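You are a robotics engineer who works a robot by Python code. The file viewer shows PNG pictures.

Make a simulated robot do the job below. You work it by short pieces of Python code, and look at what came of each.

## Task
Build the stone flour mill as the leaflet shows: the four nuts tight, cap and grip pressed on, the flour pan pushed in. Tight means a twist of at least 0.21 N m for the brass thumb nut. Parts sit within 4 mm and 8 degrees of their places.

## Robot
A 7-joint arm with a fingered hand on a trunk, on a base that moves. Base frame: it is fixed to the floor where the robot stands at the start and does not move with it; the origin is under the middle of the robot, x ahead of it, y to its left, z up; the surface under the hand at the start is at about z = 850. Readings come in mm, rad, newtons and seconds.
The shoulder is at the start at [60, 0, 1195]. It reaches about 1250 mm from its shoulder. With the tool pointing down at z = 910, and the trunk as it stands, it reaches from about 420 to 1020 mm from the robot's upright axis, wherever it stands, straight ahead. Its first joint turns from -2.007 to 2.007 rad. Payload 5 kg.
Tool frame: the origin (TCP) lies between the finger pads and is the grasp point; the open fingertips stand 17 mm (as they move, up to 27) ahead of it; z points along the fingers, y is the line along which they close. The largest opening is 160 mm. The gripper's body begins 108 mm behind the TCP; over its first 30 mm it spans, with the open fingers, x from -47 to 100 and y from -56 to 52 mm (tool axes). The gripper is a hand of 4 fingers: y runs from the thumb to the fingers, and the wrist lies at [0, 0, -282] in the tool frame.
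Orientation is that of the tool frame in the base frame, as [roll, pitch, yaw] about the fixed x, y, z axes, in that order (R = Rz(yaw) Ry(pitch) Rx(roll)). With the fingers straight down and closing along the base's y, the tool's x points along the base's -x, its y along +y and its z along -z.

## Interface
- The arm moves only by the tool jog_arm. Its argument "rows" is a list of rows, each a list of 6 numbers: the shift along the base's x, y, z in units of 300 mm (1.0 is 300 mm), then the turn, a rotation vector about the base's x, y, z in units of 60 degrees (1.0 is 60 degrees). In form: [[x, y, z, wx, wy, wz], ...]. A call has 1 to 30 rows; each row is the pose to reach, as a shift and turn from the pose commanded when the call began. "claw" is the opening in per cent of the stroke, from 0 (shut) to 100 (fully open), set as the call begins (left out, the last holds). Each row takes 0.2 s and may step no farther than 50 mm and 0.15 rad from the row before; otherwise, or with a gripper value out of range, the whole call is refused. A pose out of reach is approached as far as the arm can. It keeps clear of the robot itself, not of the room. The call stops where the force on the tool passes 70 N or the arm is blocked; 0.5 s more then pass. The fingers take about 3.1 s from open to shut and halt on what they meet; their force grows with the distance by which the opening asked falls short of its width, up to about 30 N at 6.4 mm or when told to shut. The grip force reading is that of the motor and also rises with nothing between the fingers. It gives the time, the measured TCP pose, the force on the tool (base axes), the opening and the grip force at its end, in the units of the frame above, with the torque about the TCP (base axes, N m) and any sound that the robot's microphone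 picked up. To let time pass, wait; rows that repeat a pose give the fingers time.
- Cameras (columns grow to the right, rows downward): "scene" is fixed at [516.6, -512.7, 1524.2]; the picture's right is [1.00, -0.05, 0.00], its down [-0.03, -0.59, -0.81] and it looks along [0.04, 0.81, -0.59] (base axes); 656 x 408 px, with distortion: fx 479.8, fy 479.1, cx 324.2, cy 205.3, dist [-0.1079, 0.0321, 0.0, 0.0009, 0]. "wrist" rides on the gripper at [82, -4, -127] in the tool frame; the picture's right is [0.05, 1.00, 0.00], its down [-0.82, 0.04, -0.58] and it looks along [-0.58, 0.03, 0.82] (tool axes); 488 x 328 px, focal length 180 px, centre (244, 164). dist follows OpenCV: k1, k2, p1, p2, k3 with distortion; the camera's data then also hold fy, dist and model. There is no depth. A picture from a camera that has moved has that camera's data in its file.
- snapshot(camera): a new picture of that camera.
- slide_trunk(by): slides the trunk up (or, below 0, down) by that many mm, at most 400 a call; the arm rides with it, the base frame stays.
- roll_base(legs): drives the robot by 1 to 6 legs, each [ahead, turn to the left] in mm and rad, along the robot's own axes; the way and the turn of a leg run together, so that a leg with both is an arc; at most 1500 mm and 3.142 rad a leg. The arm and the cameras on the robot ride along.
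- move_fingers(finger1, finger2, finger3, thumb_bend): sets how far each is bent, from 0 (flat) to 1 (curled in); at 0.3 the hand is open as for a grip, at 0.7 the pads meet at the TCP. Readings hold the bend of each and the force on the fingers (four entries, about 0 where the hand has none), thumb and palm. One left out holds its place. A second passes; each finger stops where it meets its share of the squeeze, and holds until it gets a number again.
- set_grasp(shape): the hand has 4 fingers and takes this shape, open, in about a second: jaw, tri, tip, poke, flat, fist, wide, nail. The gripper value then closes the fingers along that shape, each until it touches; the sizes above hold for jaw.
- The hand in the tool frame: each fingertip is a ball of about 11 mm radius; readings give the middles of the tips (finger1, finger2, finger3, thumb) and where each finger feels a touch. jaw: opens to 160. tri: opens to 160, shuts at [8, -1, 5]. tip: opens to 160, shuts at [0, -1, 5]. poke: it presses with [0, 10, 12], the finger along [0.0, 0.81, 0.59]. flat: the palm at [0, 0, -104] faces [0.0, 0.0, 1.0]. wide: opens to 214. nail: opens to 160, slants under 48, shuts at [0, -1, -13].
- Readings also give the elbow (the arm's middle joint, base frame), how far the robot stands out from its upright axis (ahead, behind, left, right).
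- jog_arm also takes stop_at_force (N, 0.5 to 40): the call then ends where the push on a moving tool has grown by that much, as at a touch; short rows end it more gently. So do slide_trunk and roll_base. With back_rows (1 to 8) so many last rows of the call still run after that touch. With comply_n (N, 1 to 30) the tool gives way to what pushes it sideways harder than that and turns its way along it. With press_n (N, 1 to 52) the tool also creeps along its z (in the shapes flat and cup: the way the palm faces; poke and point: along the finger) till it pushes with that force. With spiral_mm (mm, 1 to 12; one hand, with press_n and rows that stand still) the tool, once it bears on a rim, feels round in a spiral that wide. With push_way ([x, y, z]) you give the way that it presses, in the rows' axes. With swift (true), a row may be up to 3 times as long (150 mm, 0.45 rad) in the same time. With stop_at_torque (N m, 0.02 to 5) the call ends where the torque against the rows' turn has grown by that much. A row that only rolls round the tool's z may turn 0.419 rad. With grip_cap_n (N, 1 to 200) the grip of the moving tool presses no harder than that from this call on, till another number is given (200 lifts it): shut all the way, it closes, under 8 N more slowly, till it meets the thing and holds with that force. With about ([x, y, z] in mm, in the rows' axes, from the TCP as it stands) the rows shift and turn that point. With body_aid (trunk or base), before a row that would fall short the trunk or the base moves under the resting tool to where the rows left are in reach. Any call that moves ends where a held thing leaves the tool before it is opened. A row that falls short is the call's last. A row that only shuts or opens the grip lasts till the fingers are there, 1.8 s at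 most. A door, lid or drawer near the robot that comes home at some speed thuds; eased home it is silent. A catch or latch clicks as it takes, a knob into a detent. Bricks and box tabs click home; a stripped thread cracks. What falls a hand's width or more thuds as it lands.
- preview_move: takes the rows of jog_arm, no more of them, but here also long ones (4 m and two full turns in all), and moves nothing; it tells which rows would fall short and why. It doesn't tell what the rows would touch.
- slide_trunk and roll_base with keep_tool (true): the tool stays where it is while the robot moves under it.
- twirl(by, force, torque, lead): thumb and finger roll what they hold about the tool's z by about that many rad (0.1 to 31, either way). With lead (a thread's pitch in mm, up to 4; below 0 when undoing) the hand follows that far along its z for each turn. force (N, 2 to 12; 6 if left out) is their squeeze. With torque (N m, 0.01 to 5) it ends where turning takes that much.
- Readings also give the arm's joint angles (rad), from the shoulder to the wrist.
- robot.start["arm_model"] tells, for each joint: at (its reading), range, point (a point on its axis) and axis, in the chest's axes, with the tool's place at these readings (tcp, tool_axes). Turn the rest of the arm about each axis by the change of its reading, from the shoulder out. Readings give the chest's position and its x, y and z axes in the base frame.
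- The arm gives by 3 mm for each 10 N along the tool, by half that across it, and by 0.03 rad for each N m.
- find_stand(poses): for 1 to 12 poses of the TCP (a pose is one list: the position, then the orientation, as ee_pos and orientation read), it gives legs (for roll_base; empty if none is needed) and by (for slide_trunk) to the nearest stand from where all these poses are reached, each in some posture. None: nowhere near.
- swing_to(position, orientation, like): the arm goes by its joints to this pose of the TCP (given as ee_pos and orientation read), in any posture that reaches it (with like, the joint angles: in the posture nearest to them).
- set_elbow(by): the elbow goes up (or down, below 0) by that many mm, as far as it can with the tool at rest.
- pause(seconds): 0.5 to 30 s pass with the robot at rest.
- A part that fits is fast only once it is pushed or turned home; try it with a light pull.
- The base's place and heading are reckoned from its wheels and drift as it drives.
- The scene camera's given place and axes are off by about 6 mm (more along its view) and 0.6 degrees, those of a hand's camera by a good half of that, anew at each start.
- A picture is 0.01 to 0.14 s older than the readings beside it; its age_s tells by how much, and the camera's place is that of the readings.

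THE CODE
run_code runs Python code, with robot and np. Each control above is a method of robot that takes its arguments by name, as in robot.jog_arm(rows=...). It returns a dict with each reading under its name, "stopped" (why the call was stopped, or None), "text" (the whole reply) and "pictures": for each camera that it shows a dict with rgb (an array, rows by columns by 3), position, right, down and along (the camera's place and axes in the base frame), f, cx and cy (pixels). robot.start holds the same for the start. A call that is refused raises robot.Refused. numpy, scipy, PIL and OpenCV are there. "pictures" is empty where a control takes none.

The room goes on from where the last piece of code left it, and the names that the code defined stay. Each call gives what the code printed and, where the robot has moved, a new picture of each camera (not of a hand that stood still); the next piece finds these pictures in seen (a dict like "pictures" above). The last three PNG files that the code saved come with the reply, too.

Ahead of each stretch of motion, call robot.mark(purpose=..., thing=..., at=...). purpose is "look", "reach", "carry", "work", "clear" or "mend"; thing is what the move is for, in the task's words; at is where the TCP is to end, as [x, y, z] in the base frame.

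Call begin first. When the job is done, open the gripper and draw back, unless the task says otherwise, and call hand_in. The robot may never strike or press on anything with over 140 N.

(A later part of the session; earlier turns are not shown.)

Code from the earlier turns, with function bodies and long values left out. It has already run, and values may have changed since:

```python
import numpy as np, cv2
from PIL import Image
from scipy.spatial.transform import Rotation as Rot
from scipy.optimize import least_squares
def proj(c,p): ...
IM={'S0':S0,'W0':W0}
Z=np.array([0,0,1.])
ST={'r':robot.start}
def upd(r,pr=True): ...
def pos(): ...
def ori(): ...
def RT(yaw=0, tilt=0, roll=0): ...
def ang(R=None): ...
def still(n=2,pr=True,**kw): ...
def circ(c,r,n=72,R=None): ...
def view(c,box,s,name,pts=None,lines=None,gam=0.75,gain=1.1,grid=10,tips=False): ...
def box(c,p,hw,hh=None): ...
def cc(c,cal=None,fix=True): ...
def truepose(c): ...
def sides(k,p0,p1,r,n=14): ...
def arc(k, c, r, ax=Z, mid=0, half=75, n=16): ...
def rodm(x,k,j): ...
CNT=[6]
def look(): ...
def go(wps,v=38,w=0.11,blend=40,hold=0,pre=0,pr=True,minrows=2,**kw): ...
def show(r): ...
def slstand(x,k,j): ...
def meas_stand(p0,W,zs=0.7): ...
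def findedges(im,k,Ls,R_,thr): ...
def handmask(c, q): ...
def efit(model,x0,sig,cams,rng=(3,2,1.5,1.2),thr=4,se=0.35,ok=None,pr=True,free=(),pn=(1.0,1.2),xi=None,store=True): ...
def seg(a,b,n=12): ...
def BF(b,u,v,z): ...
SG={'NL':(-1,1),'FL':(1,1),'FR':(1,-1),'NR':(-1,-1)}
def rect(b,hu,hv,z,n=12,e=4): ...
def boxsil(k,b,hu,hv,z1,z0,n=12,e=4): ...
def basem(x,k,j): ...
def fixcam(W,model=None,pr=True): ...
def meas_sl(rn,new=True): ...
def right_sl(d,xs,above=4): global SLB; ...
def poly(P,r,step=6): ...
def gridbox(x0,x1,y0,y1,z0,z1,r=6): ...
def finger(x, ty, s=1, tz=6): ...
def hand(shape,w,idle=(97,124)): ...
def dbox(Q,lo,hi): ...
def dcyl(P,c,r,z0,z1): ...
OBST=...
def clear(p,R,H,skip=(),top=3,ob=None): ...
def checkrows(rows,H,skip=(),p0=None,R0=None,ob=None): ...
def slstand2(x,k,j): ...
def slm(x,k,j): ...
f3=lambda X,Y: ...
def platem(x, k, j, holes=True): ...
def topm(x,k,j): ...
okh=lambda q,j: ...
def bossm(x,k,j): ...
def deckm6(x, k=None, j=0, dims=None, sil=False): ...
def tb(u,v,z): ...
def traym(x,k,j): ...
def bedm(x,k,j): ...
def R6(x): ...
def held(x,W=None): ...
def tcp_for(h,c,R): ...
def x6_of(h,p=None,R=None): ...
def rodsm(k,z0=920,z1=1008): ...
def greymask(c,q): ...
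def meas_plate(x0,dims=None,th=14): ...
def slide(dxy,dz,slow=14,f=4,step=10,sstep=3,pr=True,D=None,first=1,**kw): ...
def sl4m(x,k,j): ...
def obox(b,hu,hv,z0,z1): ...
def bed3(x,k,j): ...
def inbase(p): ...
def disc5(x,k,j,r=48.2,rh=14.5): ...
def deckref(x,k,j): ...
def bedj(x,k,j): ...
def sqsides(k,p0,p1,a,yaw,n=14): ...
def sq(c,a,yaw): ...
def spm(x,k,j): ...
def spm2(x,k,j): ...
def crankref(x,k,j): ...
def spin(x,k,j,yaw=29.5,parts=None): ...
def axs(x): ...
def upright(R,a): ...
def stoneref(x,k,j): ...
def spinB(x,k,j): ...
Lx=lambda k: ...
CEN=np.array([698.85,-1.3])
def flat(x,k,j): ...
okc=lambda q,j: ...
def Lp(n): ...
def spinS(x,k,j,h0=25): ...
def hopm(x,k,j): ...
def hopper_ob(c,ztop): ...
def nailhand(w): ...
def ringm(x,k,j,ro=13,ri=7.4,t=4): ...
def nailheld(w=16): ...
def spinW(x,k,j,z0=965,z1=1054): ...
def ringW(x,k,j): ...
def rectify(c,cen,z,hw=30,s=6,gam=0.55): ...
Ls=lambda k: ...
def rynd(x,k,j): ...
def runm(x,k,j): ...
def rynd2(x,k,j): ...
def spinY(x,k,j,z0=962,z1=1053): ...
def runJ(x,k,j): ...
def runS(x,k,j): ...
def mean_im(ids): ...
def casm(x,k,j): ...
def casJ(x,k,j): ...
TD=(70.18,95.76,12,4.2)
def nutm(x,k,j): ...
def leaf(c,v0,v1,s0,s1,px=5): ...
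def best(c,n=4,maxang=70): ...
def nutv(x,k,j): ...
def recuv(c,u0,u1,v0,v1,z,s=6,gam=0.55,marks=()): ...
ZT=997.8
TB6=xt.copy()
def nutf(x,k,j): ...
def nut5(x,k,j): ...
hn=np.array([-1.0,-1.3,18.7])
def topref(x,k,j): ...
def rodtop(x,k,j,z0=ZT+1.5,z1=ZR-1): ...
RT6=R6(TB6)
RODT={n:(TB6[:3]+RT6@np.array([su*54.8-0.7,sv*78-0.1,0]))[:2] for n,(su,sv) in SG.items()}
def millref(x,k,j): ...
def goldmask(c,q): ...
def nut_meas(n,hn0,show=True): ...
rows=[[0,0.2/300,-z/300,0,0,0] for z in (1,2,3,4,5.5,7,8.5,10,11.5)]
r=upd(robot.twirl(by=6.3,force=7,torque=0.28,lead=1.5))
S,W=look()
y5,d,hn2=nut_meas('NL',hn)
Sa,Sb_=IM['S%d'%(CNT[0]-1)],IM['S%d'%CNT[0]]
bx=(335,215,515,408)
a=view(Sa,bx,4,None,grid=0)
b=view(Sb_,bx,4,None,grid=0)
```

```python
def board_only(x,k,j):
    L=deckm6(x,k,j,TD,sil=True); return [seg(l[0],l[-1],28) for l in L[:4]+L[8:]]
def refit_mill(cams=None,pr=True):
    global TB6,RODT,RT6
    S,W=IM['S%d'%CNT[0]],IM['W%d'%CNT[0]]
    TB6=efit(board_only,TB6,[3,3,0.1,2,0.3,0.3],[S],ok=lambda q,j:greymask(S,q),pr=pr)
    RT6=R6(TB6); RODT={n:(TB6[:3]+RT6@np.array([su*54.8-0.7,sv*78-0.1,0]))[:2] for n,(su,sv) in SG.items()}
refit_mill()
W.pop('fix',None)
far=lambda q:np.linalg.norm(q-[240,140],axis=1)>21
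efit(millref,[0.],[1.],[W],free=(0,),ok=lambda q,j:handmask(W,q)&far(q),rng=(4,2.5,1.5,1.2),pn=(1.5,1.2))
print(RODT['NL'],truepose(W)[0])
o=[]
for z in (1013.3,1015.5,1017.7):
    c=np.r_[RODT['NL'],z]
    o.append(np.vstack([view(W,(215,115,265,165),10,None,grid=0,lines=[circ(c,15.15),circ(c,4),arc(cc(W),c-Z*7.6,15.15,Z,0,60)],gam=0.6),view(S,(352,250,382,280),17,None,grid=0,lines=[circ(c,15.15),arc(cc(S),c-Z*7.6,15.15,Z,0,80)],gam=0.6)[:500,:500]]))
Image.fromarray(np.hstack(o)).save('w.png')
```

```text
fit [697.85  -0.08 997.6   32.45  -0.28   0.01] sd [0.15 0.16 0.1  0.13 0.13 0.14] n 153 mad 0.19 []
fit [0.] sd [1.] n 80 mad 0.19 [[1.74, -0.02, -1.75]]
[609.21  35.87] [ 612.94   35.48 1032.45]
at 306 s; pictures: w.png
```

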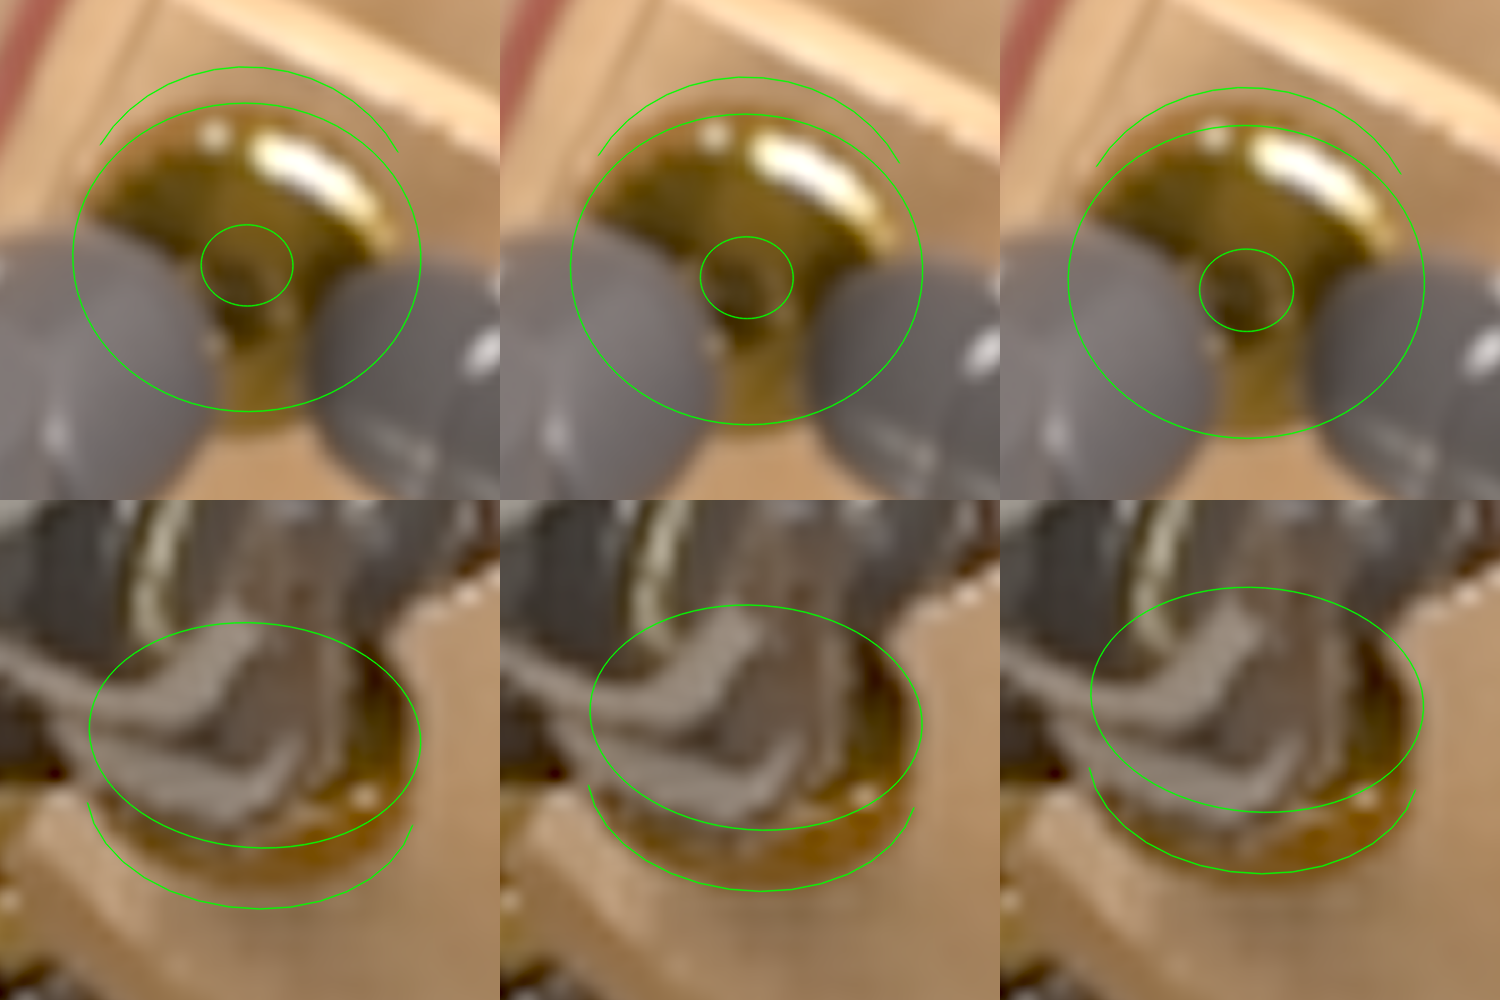

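```python
def spinrows(deg,d=(0,0,0),step=0.38,ease=True):
    a=np.radians(deg); n=max(2,int(np.ceil(abs(a)/step+1)))
    k=np.arange(n)+0.5; sp_=np.minimum(1,np.minimum(k,n-k)/1.0); s=np.cumsum(sp_)/sp_.sum()
    ax=-ori()[:,2]
    return [list(np.array(d)*t/300)+list(ax*deg*t/60) for t in s]
robot.mark(purpose='mend',thing='brass thumb nut',at=[608.6,36.0,1018])
rows=[[0,0,0.5/300,0,0,0]]+spinrows(110)
rows=[[0,0,0,0,0,0]]*2+spinrows(110)
upd(robot.jog_arm(rows=rows,claw=25))
print(ST['r'].get("joints allow a turn about the tool's z of"),ST['r']['joint angles'])
S,W=look()
def nut_on(n,z0,show=True):
    S,W=IM['S%d'%CNT[0]],IM['W%d'%CNT[0]]; W.pop('fix',None)
    c0=np.r_[RODT[n],z0]; q0=proj(cc(W),c0)
    far=lambda q:np.linalg.norm(q-q0,axis=1)>22
    efit(millref,[0.],[1.],[W],free=(0,),ok=lambda q,j:handmask(W,q)&far(q),rng=(4,2.5,1.5,1.2),pn=(1.5,1.0))
    tp,tR=truepose(W)
    def m(x,k,j):
        c=np.array(x[:3])
        if j==0: return [arc(k,c,15.15,Z,180,60,20),arc(k,c-Z*7.6,15.15,Z,0,55,20),arc(k,c,4.0,Z,0,175,12)]
        return [arc(k,c,15.0,Z,180,60,14),arc(k,c-Z*7.6,15.0,Z,0,60,14),arc(k,c,3.8,Z,0,175,8)]
    y=efit(m,c0,[0.7,0.7,3],[W,S],ok=lambda q,j:handmask(W,q) if j==0 else greymask(S,q))
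    h=tR.T@(y-tp); print('nut top',y,'gap',round(y[2]-15.5-ZT,2),'in tool',h,'tcp true',tp,'tips over board',round(tp[2]-18.5-ZT,2))
    if show:
        a=view(W,(180,90,300,200),6,None,grid=0,lines=millref(0,cc(W),0)+m(y,cc(W),0))
        bb=view(S,box(S,c0,27,27),12,None,grid=0,lines=m(y,cc(S),1))
        hh=min(a.shape[0],bb.shape[0]); Image.fromarray(np.hstack([a[:hh],bb[:hh]])).save('w.png')
    return y,h
y,h=nut_on('NL',1016)
```

```text
t=309.1 pos [ 610.9   35.  1034.1] ypr [77.38, -0.4, -0.55] F [0.0, 1.1, 0.2] T [0.01, -0.04, 0.0] w 40.9 gf 0.0 ff [0.1, 0.1, 0.0, 0.0, 0.1, 0.0] | stop: None
[6.283, -1.222] [0.532, 0.468, 0.719, 2.077, -0.447, 0.74, -2.454]
fit [0.] sd [1.] n 65 mad 0.16 [[-0.63, 1.69, -0.85]]
fit [ 608.94   36.23 1015.87] sd [0.15 0.27 0.44] n 83 mad 0.21 []
nut top [ 608.94   36.23 1015.87] gap 2.57 in tool [ 0.86  1.36 17.37] tcp true [ 610.27   36.69 1033.25] tips over board 16.95
at 309 s; pictures: scene, wrist, w.png
```

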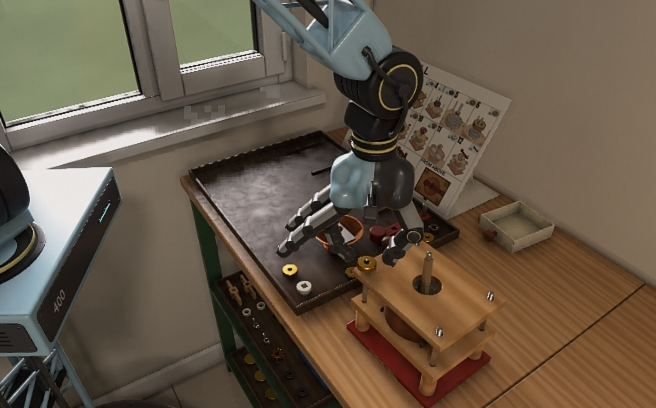

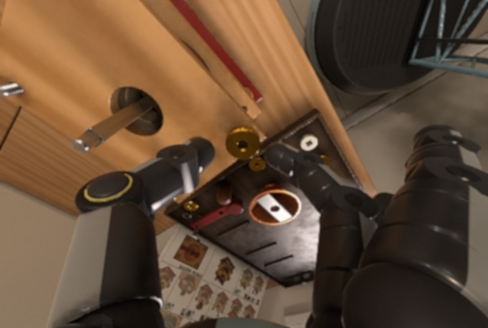

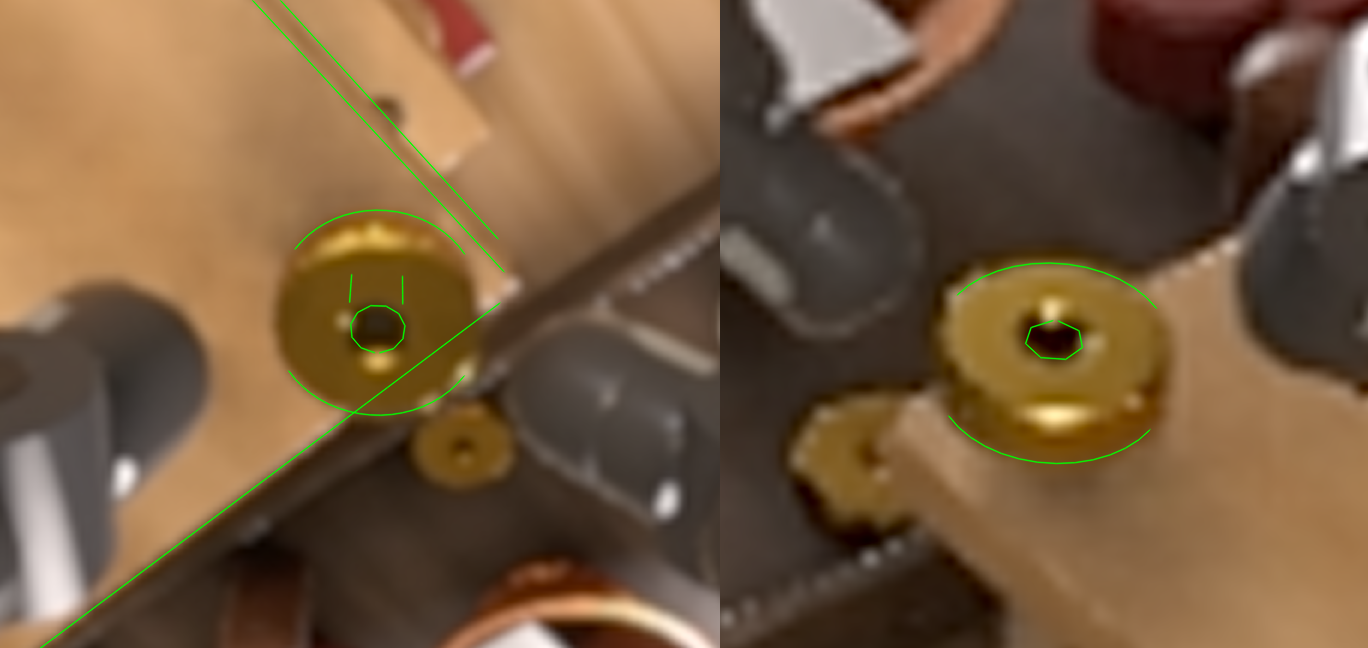

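```python
d=ori()@np.array([h[0],h[1]+0.5,0]); d[2]=-15.2
R=RT(102); D=Rot.from_matrix(R@ori().T).as_rotvec()/np.radians(60)
rows=[list(np.r_[d[:2]*min(1,t*2),d[2]*t]/300)+list(D*min(1,t*1.25)) for t in (0.2,0.4,0.6,0.8,0.92,1)]
upd(robot.jog_arm(rows=rows,stop_at_force=3))
print(ST['r'].get("joints allow a turn about the tool's z of"),ST['r']['joint angles'])
S,W=look(); y,h=nut_on('NL',1016)
```

```text
t=310.7 pos [ 609.    34.7 1018.1] ypr [101.56, 0.0, 0.32] F [-0.6, 0.7, 1.0] T [0.03, -0.01, -0.01] w 40.9 gf 0.1 ff [0.0, 0.0, 0.0, 0.1, 0.0, 0.0] | stop: None
[6.283, -0.698] [0.59, 0.529, 0.799, 2.079, -0.55, 0.759, -2.787]
fit [0.] sd [1.] n 25 mad 0.1 [[-1.03, 0.57, -0.29]]
fit [ 608.94   35.41 1016.67] sd [0.15 0.29 0.43] n 76 mad 0.27 []
nut top [ 608.94   35.41 1016.67] gap 3.37 in tool [ 0.06 -0.98  1.13] tcp true [ 607.97   35.27 1017.81] tips over board 1.51
at 311 s; pictures: scene, wrist, w.png
```

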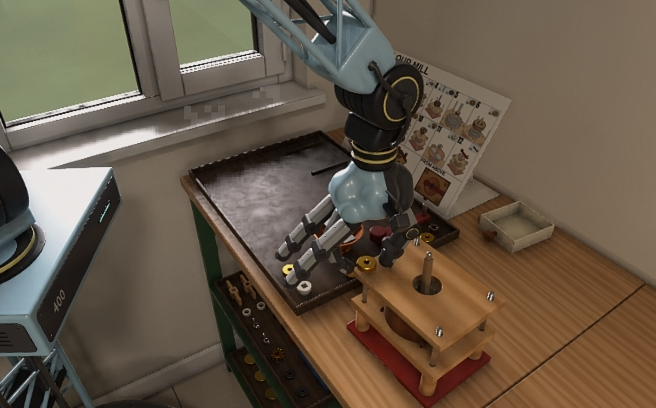

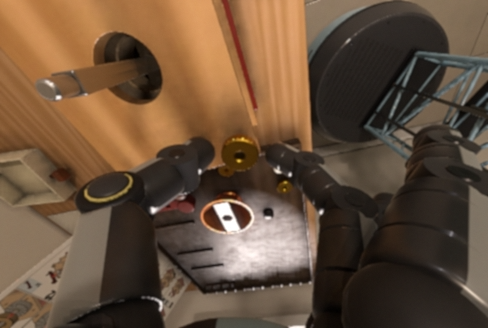

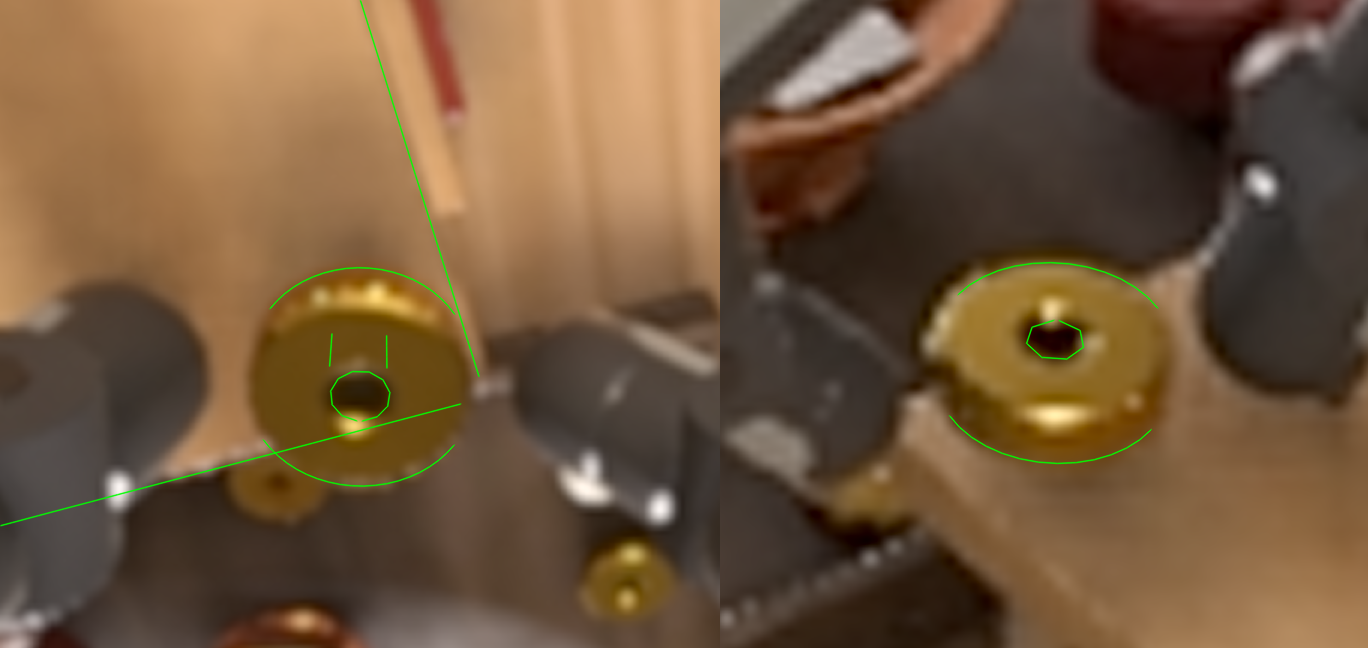

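```python
robot.mark(purpose='work',thing='brass thumb nut',at=[608.9,35.6,1017])
still(3,claw=0,grip_cap_n=7)
upd(robot.jog_arm(rows=spinrows(-60,(0,0,-0.5),step=0.25),stop_at_torque=0.15,comply_n=2))
S,W=look(); y,h=nut_on('NL',1016)
```

```text
t=312.6 pos [ 609.    34.9 1018.2] ypr [101.56, 0.0, 0.32] F [0.34, 0.13, 0.08] T [0.01, -0.01, 0.08] w 25.7 gf 6.6 ff [0.1, 5.7, 0.1, 0.0, 5.8, 0.0] | stop: None
    {'touch': [None, [-0.9, 15.1, 6.0], None, [0.8, -14.5, 4.7]]}
t=314.2 pos [ 609.1   34.9 1017.9] ypr [41.86, 0.0, 0.15] F [2.0, -0.6, 0.4] T [0.02, 0.0, 0.02] w 25.7 gf 7.2 ff [0.0, 5.4, 0.0, 0.0, 7.4, 0.0] | stop: None
    {'touch': [None, [-1.5, 14.0, 6.1], None, [1.2, -14.4, 3.9]]}
fit [0.] sd [1.] n 120 mad 0.27 [[-0.79, 1.79, 0.22]]
fit [ 608.97   36.12 1015.51] sd [0.21 0.26 0.43] n 76 mad 0.16 []
nut top [ 608.97   36.12 1015.51] gap 2.21 in tool [-0.11 -0.87  2.62] tcp true [ 608.31   36.69 1018.12] tips over board 1.82
at 314 s; pictures: scene, wrist, w.png
```

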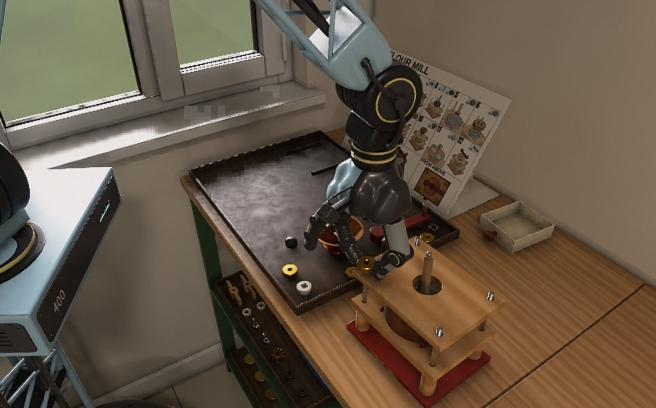

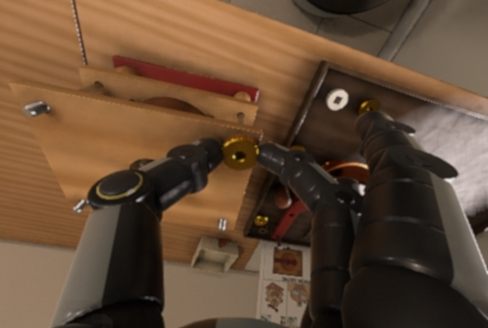

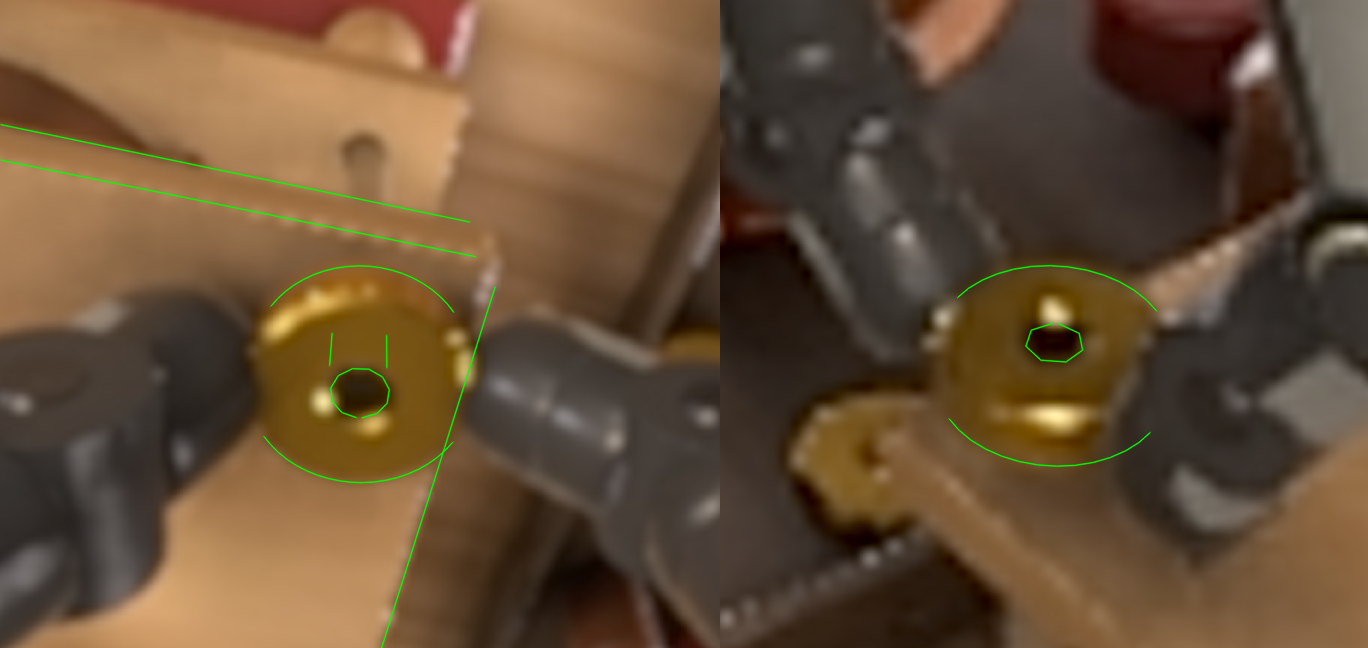

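```python
upd(robot.jog_arm(rows=spinrows(-62,(0,0,-0.5),step=0.3),stop_at_torque=0.15,comply_n=2))
S,W=look(); y,h=nut_on('NL',1015)
```

```text
t=315.9 pos [ 609.3   34.6 1017.6] ypr [-20.49, 0.29, 0.09] F [1.6, 0.5, 1.1] T [0.06, 0.01, 0.04] w 25.6 gf 7.2 ff [0.0, 6.3, 0.0, 0.1, 6.1, 0.1] | stop: None
    {'touch': [None, [-1.1, 15.2, 6.9], None, [0.5, -15.2, 4.0]]}
fit [0.] sd [1.] n 54 mad 0.31 [[0.85, 0.27, -0.94]]
fit [ 609.68   34.37 1015.89] sd [0.23 0.15 0.34] n 67 mad 0.26 []
nut top [ 609.68   34.37 1015.89] gap 2.59 in tool [ 0.27 -0.63  0.77] tcp true [ 610.15   34.87 1016.66] tips over board 0.36
at 316 s; pictures: scene, wrist, w.png
```

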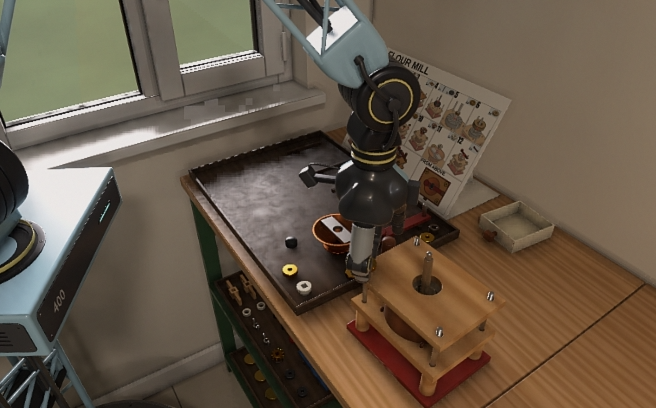

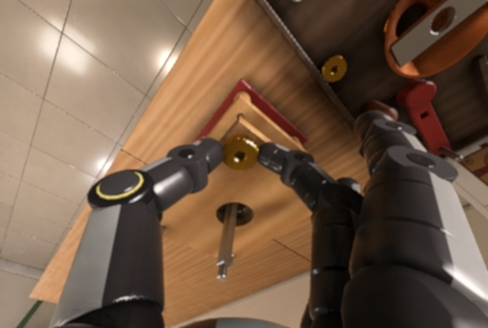

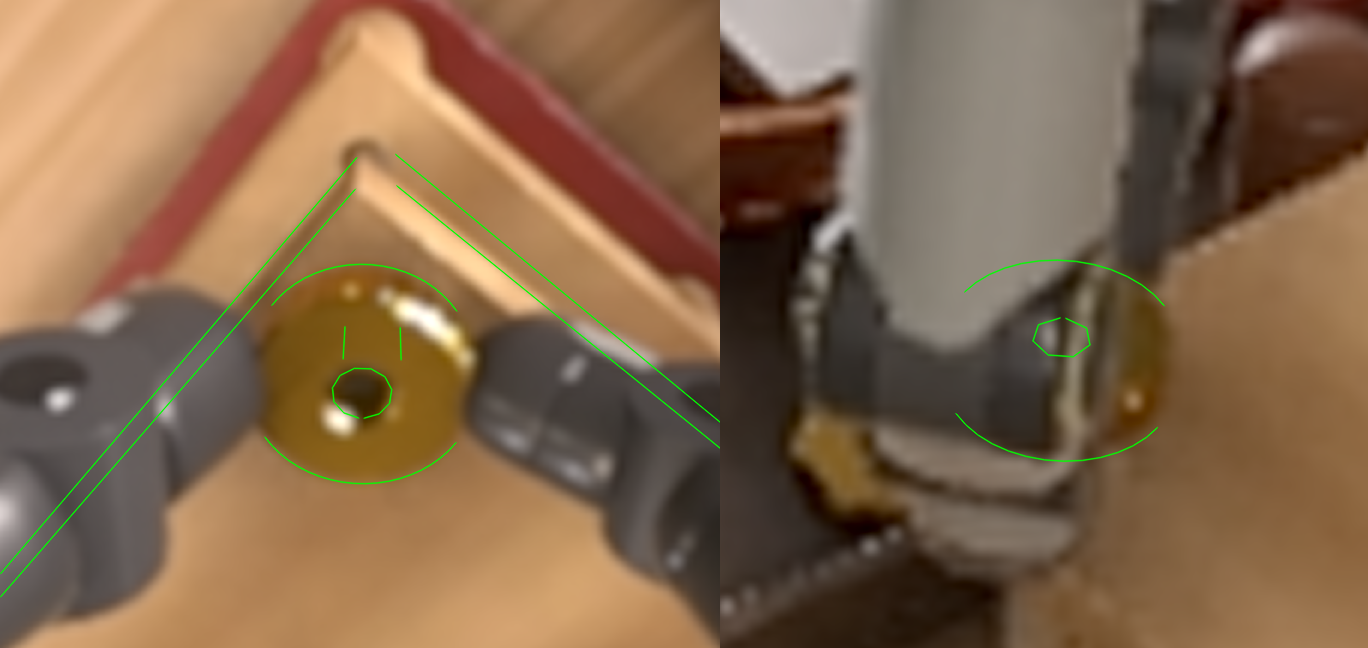

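```python
upd(robot.jog_arm(rows=[[0]*6]+spinrows(122,step=0.41),claw=23,stop_at_force=4))
S,W=look(); y,h=nut_on('NL',1015)
def shift_between(A,B,c,hw=7):
    q=proj(cc(A),c); x0,y0=int(q[0]),int(q[1])
    from scipy import ndimage as ndi
    a=A['rgb'].astype(float).mean(-1); b=B['rgb'].astype(float).mean(-1)
    gy,gx=np.mgrid[y0-hw+2:y0+hw+3,x0-hw:x0+hw+1]
    def f(t):
        bb=ndi.map_coordinates(b,[gy+t[1],gx+t[0]],order=3); aa=a[gy,gx]; return np.tanh((bb*t[2]-aa)/25).ravel()
    return least_squares(f,[0,0.3,1]).x
t=shift_between(IM['S%d'%(CNT[0]-3)],S,np.r_[RODT['NL'],1015]); k=cc(S); print(t,'px per mm',proj(k,np.r_[RODT['NL'],1014])-proj(k,np.r_[RODT['NL'],1015]))
```

```text
t=318.8 pos [ 608.6   35.2 1017.7] ypr [102.02, -0.17, 0.26] F [-0.4, 0.8, 0.2] T [0.0, -0.02, 0.03] w 36.4 gf 0.1 ff [0.0, 0.1, 0.1, 0.0, 0.0, 0.0] | stop: None
fit [0.] sd [1.] n 28 mad 0.18 [[-0.73, 0.86, 0.14]]
fit [ 609.06   35.62 1015.88] sd [0.15 0.29 0.44] n 79 mad 0.29 []
nut top [ 609.06   35.62 1015.88] gap 2.58 in tool [ 0.69 -1.09  1.95] tcp true [ 607.87   36.06 1017.84] tips over board 1.54
[-0.02  0.15  1.01] px per mm [-0.03  0.47]
at 319 s; pictures: scene, wrist, w.png
```

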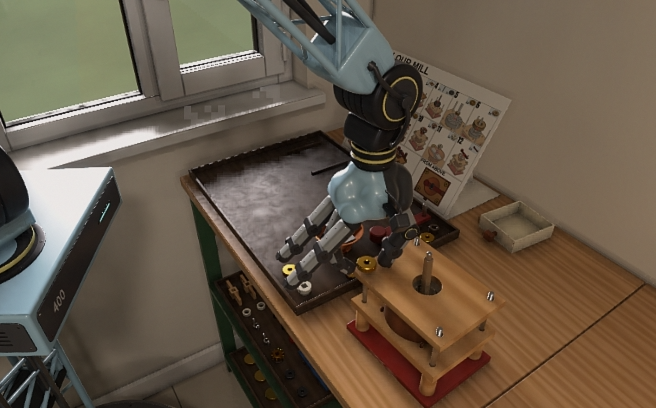

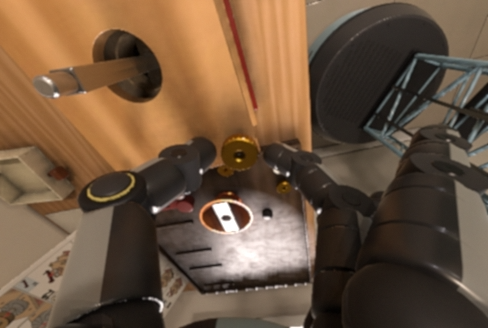

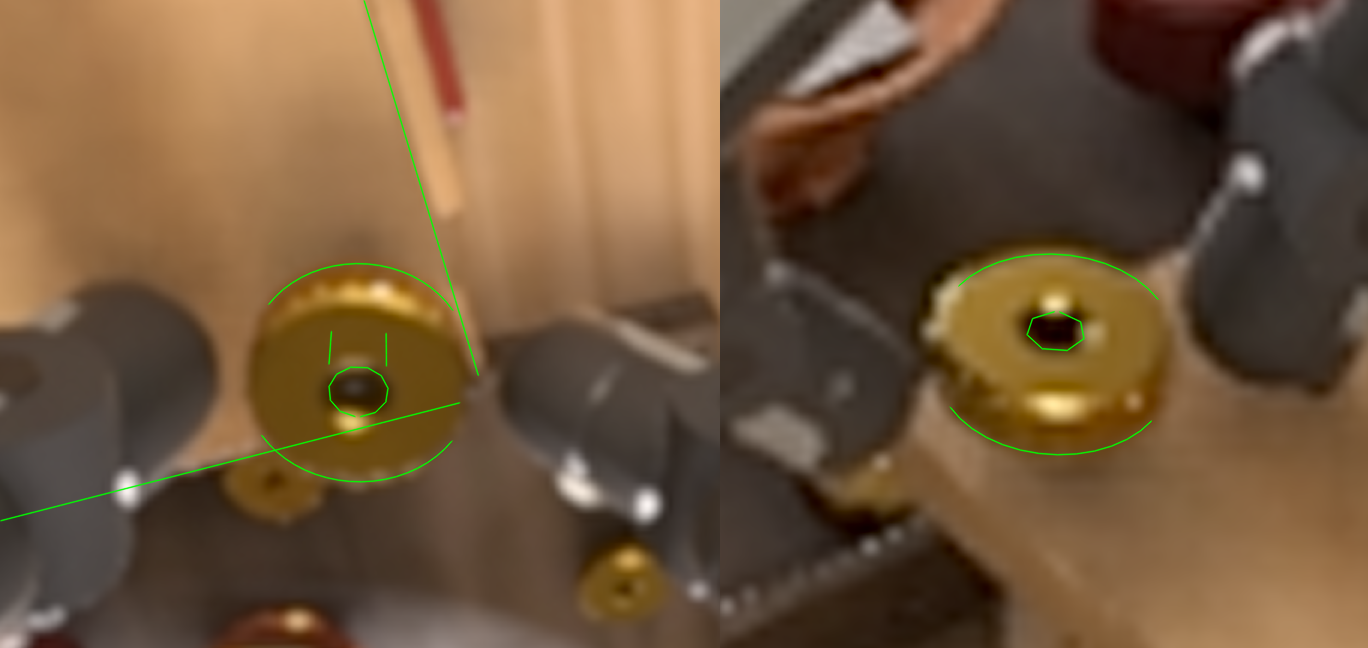

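```python
still(3,claw=15.3,grip_cap_n=7)
print(np.array(ST['r']['fingertips']).round(1),ST['r']['bend'])
```

```text
t=320.3 pos [ 609.1   34.8 1017.7] ypr [101.85, 0.0, 0.26] F [0.02, 0.08, -0.06] T [-0.02, 0.03, 0.01] w 26.5 gf 6.7 ff [0.0, 5.4, 0.1, 0.0, 5.3, 0.1] | stop: None
    {'touch': [None, [-1.2, 14.4, 6.4], None, [0.9, -15.3, 4.1]]}
[[ 29.7 104.1  -0.3]
 [ -0.2  23.4   6.4]
 [-29.6 107.1  -0.9]
 [ -0.5 -25.7   4.1]] [0.19, 0.64, 0.16, 0.63]
at 320 s; pictures: scene, wrist
```

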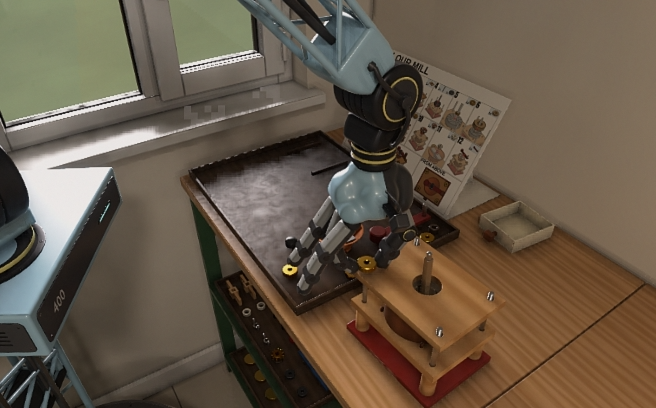

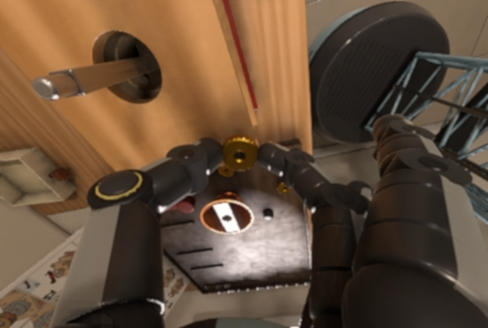

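```python
upd(robot.move_fingers(finger1=0.0,finger3=0.0))
print(np.array(ST['r']['fingertips']).round(1),ST['r']['bend'])
OBST['spindle']=('c',np.array([694.5,-3.5]),9,990,1069)
for n in RODT: OBST['r'+n]=('c',RODT[n],4,930,1010.5)
Hn=hand('tip',27,idle=(124,))
print([(yw,clear(pos()+[0,1.5,0],RT(yw),Hn,skip=('board','rNL'),top=1)[0][:2]) for yw in (102,67,-20,-40,-58,-66,-70,-75,-80)])
```

```text
t=321.2 pos [ 609.1   34.8 1017.7] ypr [101.85, 0.0, 0.26] F [-0.22, -0.18, -0.01] T [0.04, 0.03, 0.0] w 126.8 gf 5.1 ff [0.1, 5.4, 0.0, 0.1, 5.3, 0.0] | stop: None
    {'touch': [None, [-1.2, 13.8, 6.2], None, [1.1, -15.3, 4.2]]}
[[ 30.  113.6  -5.2]
 [ -0.2  23.4   6.4]
 [-29.3 109.5  -1.6]
 [ -0.5 -25.7   4.1]] [0.12, 0.64, 0.14, 0.63]
[(102, (20.8, 'casing')), (67, (6.9, 'spindle')), (-20, (36.7, 'casing')), (-40, (15.6, 'rFL')), (-58, (24.9, 'rFL')), (-66, (16.3, 'rFL')), (-70, (14.6, 'rFL')), (-75, (11.4, 'spindle')), (-80, (3.7, 'spindle'))]
at 321 s; pictures: scene, wrist
```

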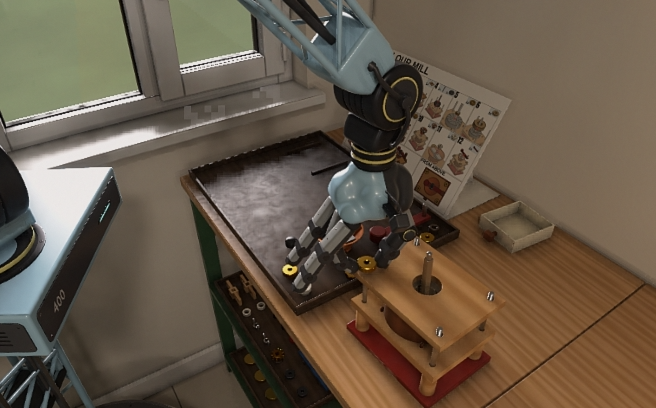

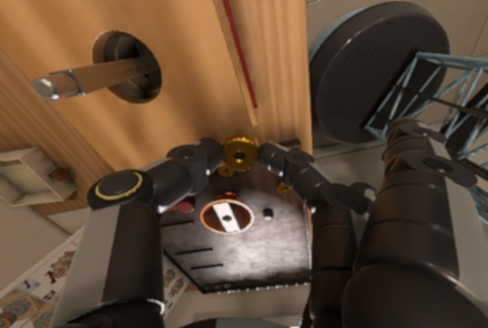

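```python
upd(robot.jog_arm(rows=spinrows(-120,(0,0,-0.4),step=0.35),stop_at_torque=0.12,comply_n=2))
print(np.array(ST['r']['fingertips']).round(1),ST['r']['bend'])
```

```text
t=323.7 pos [ 609.4   34.9 1017.4] ypr [-18.66, -0.06, -0.21] F [3.2, -0.8, 0.6] T [0.0, -0.06, 0.01] w 129.1 gf 5.7 ff [0.0, 5.7, 0.0, 0.0, 6.0, 0.0] | stop: None
    {'touch': [None, [-0.9, 14.1, 6.1], None, [1.1, -15.8, 4.1]]}
[[ 30.2 115.6  -5.7]
 [ -0.5  21.6   6.4]
 [-29.4 110.1  -2.6]
 [  0.  -26.2   3.9]] [0.1, 0.64, 0.14, 0.63]
at 324 s; pictures: scene, wrist
```

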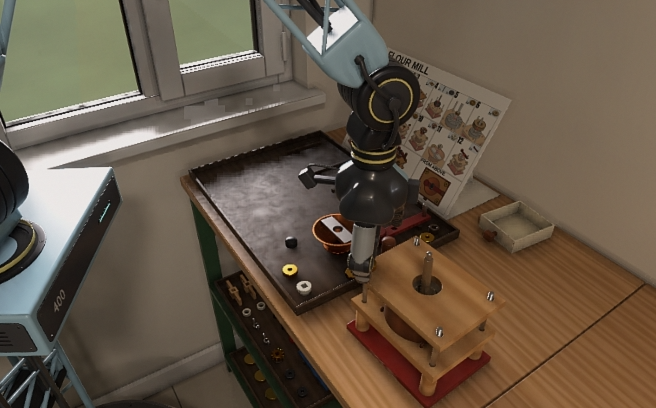

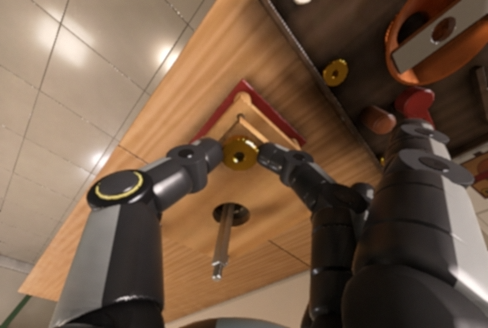

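```python
upd(robot.move_fingers(finger1=0.9,finger3=0.9))
print(np.array(ST['r']['fingertips']).round(1),ST['r']['bend'])
print(robot.preview_move(rows=spinrows(-235,step=0.35))['text'][:400])
S,W=look()
view(S,(310,150,470,330),5,'s.png',grid=0)
```

```text
t=324.9 pos [ 609.4   34.8 1017.5] ypr [-18.48, -0.06, -0.32] F [2.72, -0.47, 0.12] T [0.02, -0.02, 0.04] w 108.3 gf 6.0 ff [0.0, 5.9, 0.0, 0.0, 5.7, 0.0] | stop: None
    {'touch': [None, [-1.6, 13.7, 5.7], None, [0.9, -15.2, 4.5]]}
[[ 29.9  94.3   6.7]
 [ -0.5  21.6   6.4]
 [-30.3  91.6   8. ]
 [  0.  -26.2   3.9]] [0.25, 0.64, 0.27, 0.63]
every row is in reach
fingertips at the last pose, as now bent (base frame): [[528.0, -21.0, 1012.0], [588.0, 29.0, 1012.0], [512.0, 37.0, 1010.0], [634.0, 43.0, 1014.0]]
at 325 s; pictures: scene, wrist, s.png
```

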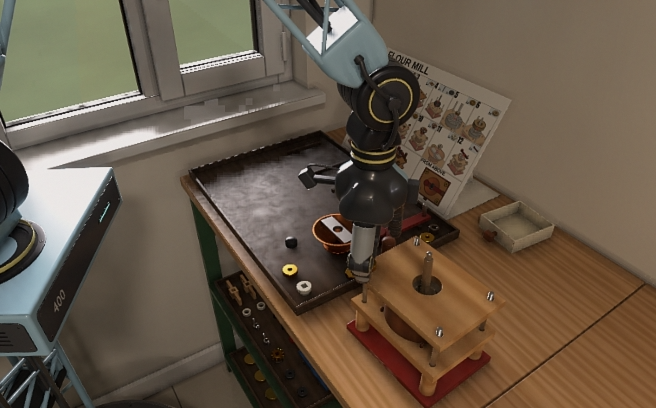

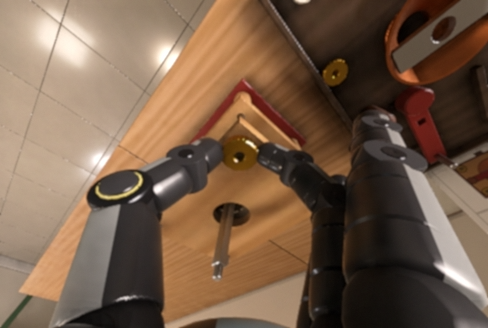

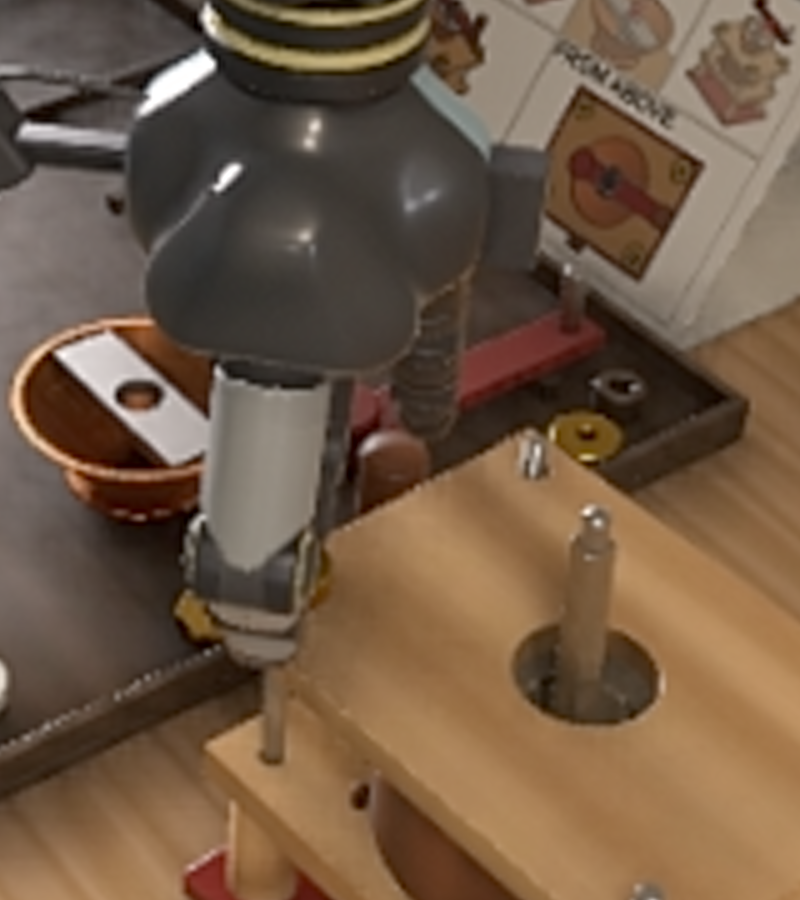

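```python
upd(robot.pause(seconds=0.5))
print(np.array(ST['r']['fingertips']).round(1),ST['r']['bend'])
```

```text
t=325.4 pos [ 609.4   34.8 1017.5] ypr [-18.48, -0.06, -0.32] F [2.96, -0.35, 0.26] T [0.04, -0.02, 0.0] w 98.3 gf 5.7 ff [0.1, 5.9, 0.0, 0.0, 5.7, 0.0] | stop: None
    {'touch': [None, [-1.5, 13.3, 5.8], None, [0.7, -14.6, 3.7]]}
[[ 30.3  82.7  11.3]
 [ -0.5  21.6   6.4]
 [-30.3  82.6  11.4]
 [  0.  -26.2   3.9]] [0.32, 0.64, 0.32, 0.63]
at 325 s; pictures: scene, wrist
```

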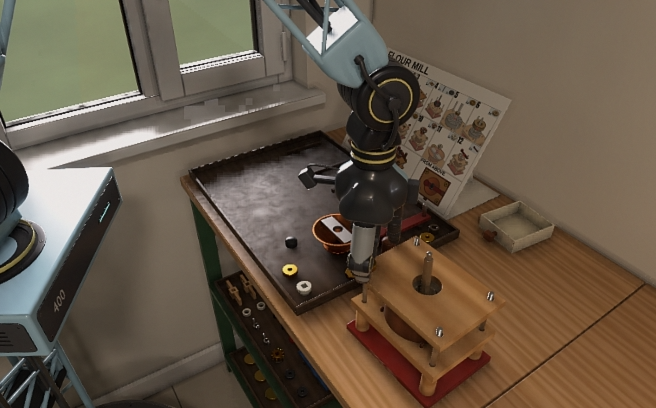

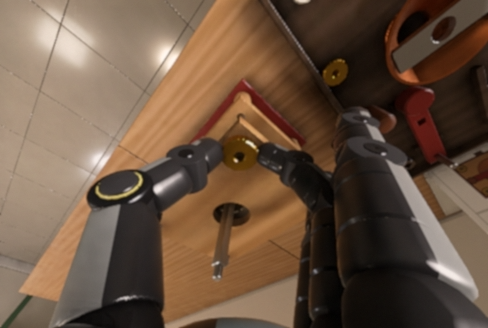

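```python
def wind(yaw_to,dz=0,d=(0,0),claw=23,pr=True):
    dy=yaw_to-YAW[0]
    r=upd(robot.jog_arm(rows=[[0]*6]+spinrows(dy,(d[0],d[1],dz),step=0.41),claw=claw),pr); YAW[0]=yaw_to; return r
def unwrap(): 
    a=ang()[0]; YAW[0]+= (a-YAW[0]+180)%360-180
def stroke(yaw_to,cap=8,tq=0.12,pitch=1.25,step=0.35,pr=True):
    still(3,claw=0,grip_cap_n=cap,pr=False)
    dy=yaw_to-YAW[0]
    r=upd(robot.jog_arm(rows=spinrows(dy,(0,0,pitch*dy/360),step=step),stop_at_torque=tq,comply_n=2),pr); YAW[0]=yaw_to if r['stopped'] is None else (YAW[0]+yaw_to)/2; unwrap(); return r
YAW=[-18.5]
wind(105)
S,W=look(); y,h=nut_on('NL',1015)
t=shift_between(IM['S%d'%(CNT[0]-5)],S,np.r_[RODT['NL'],1015]); print(t)
```

```text
t=328.3 pos [ 609.3   34.1 1017.3] ypr [105.46, 0.17, 0.21] F [0.0, 0.7, 0.1] T [0.02, 0.02, 0.04] w 36.8 gf 0.0 ff [0.0, 0.0, 0.0, 0.1, 0.1, 0.1] | stop: None
fit [0.] sd [1.] n 29 mad 0.16 [[-0.61, 0.84, -0.58]]
fit [ 609.06   35.78 1015.54] sd [0.14 0.27 0.41] n 81 mad 0.2 []
nut top [ 609.06   35.78 1015.54] gap 2.24 in tool [-0.71 -0.59  1.17] tcp true [ 608.69   34.94 1016.72] tips over board 0.42
[0.1  0.43 1.02]
at 328 s; pictures: scene, wrist, w.png
```

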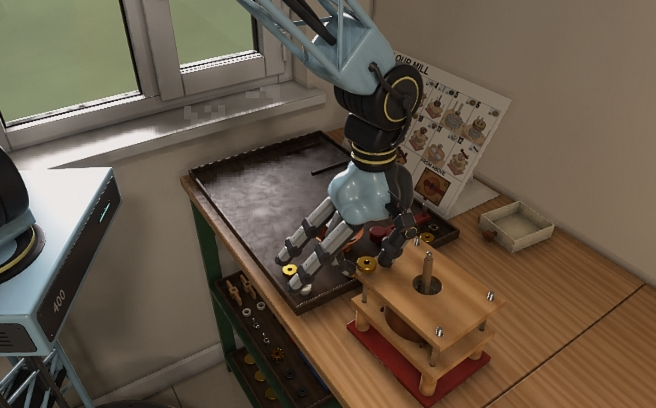

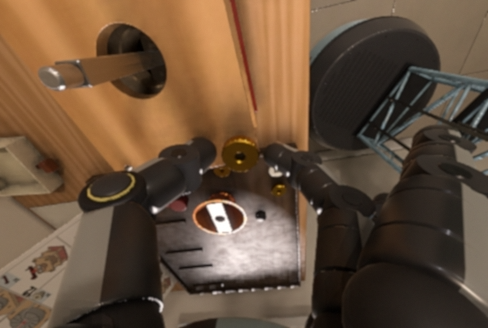

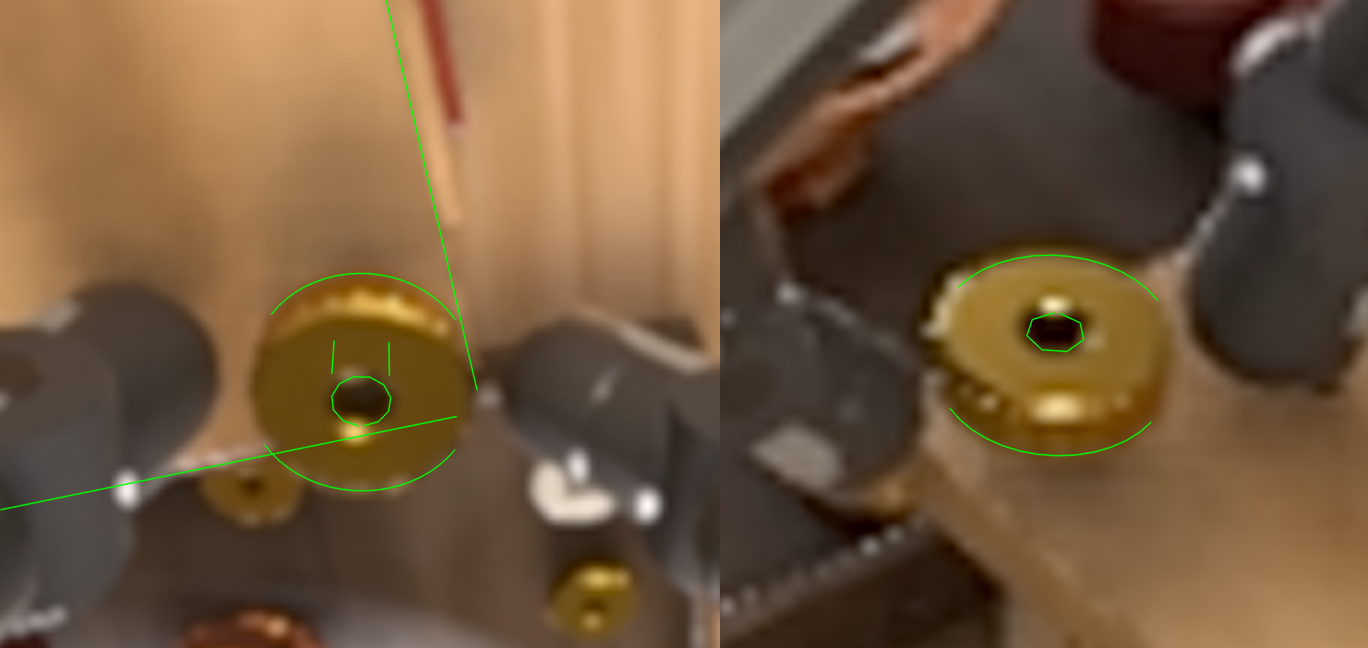

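```python
for i in range(3):
    r=stroke(-22,pitch=0.3)
    if r['stopped'] or abs(r['ft_torque'][2])>0.09: break
    if i<2: wind(105)
S,W=look()
view(W,(150,60,330,220),5,'w.png',grid=0)
```

```text
t=332.8 pos [ 609.8   33.6 1017.5] ypr [-21.92, 0.34, -0.21] F [-1.3, -1.5, 0.0] T [-0.01, 0.04, 0.04] w 25.3 gf 7.7 ff [0.0, 6.8, 0.1, 0.1, 7.9, 0.1] | stop: None
    {'touch': [None, [0.5, 15.9, 5.5], None, [0.6, -14.0, 4.0]]}
t=335.7 pos [ 608.9   34.6 1017.6] ypr [105.52, -0.17, 0.21] F [0.5, -0.4, 1.1] T [0.02, -0.04, 0.0] w 35.5 gf 0.1 ff [0.0, 0.0, 0.0, 0.0, 0.1, 0.0] | stop: None
t=340.0 pos [ 608.7   33.8 1016.9] ypr [-21.86, 0.23, -0.03] F [0.2, -1.6, 1.0] T [-0.05, -0.03, 0.05] w 24.0 gf 7.6 ff [0.1, 6.9, 0.0, 0.1, 8.3, 0.1] | stop: None
    {'touch': [None, [0.0, 13.6, 6.7], None, [-0.4, -14.7, 4.8]]}
t=342.9 pos [ 609.1   35.3 1017.9] ypr [105.23, 0.29, 0.21] F [0.0, 0.7, -0.3] T [-0.01, 0.0, 0.0] w 37.0 gf 0.0 ff [0.0, 0.1, 0.0, 0.0, 0.0, 0.1] | stop: None
t=347.1 pos [ 609.5   35.7 1017.5] ypr [-22.04, 0.06, -0.26] F [0.7, 3.5, 0.0] T [0.1, 0.01, 0.01] w 24.9 gf 8.0 ff [0.0, 8.6, 0.1, 0.1, 5.7, 0.0] | stop: None
    {'touch': [None, [0.2, 14.3, 5.7], None, [-0.9, -14.3, 4.4]]}
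at 347 s; pictures: scene, wrist, w.png
```

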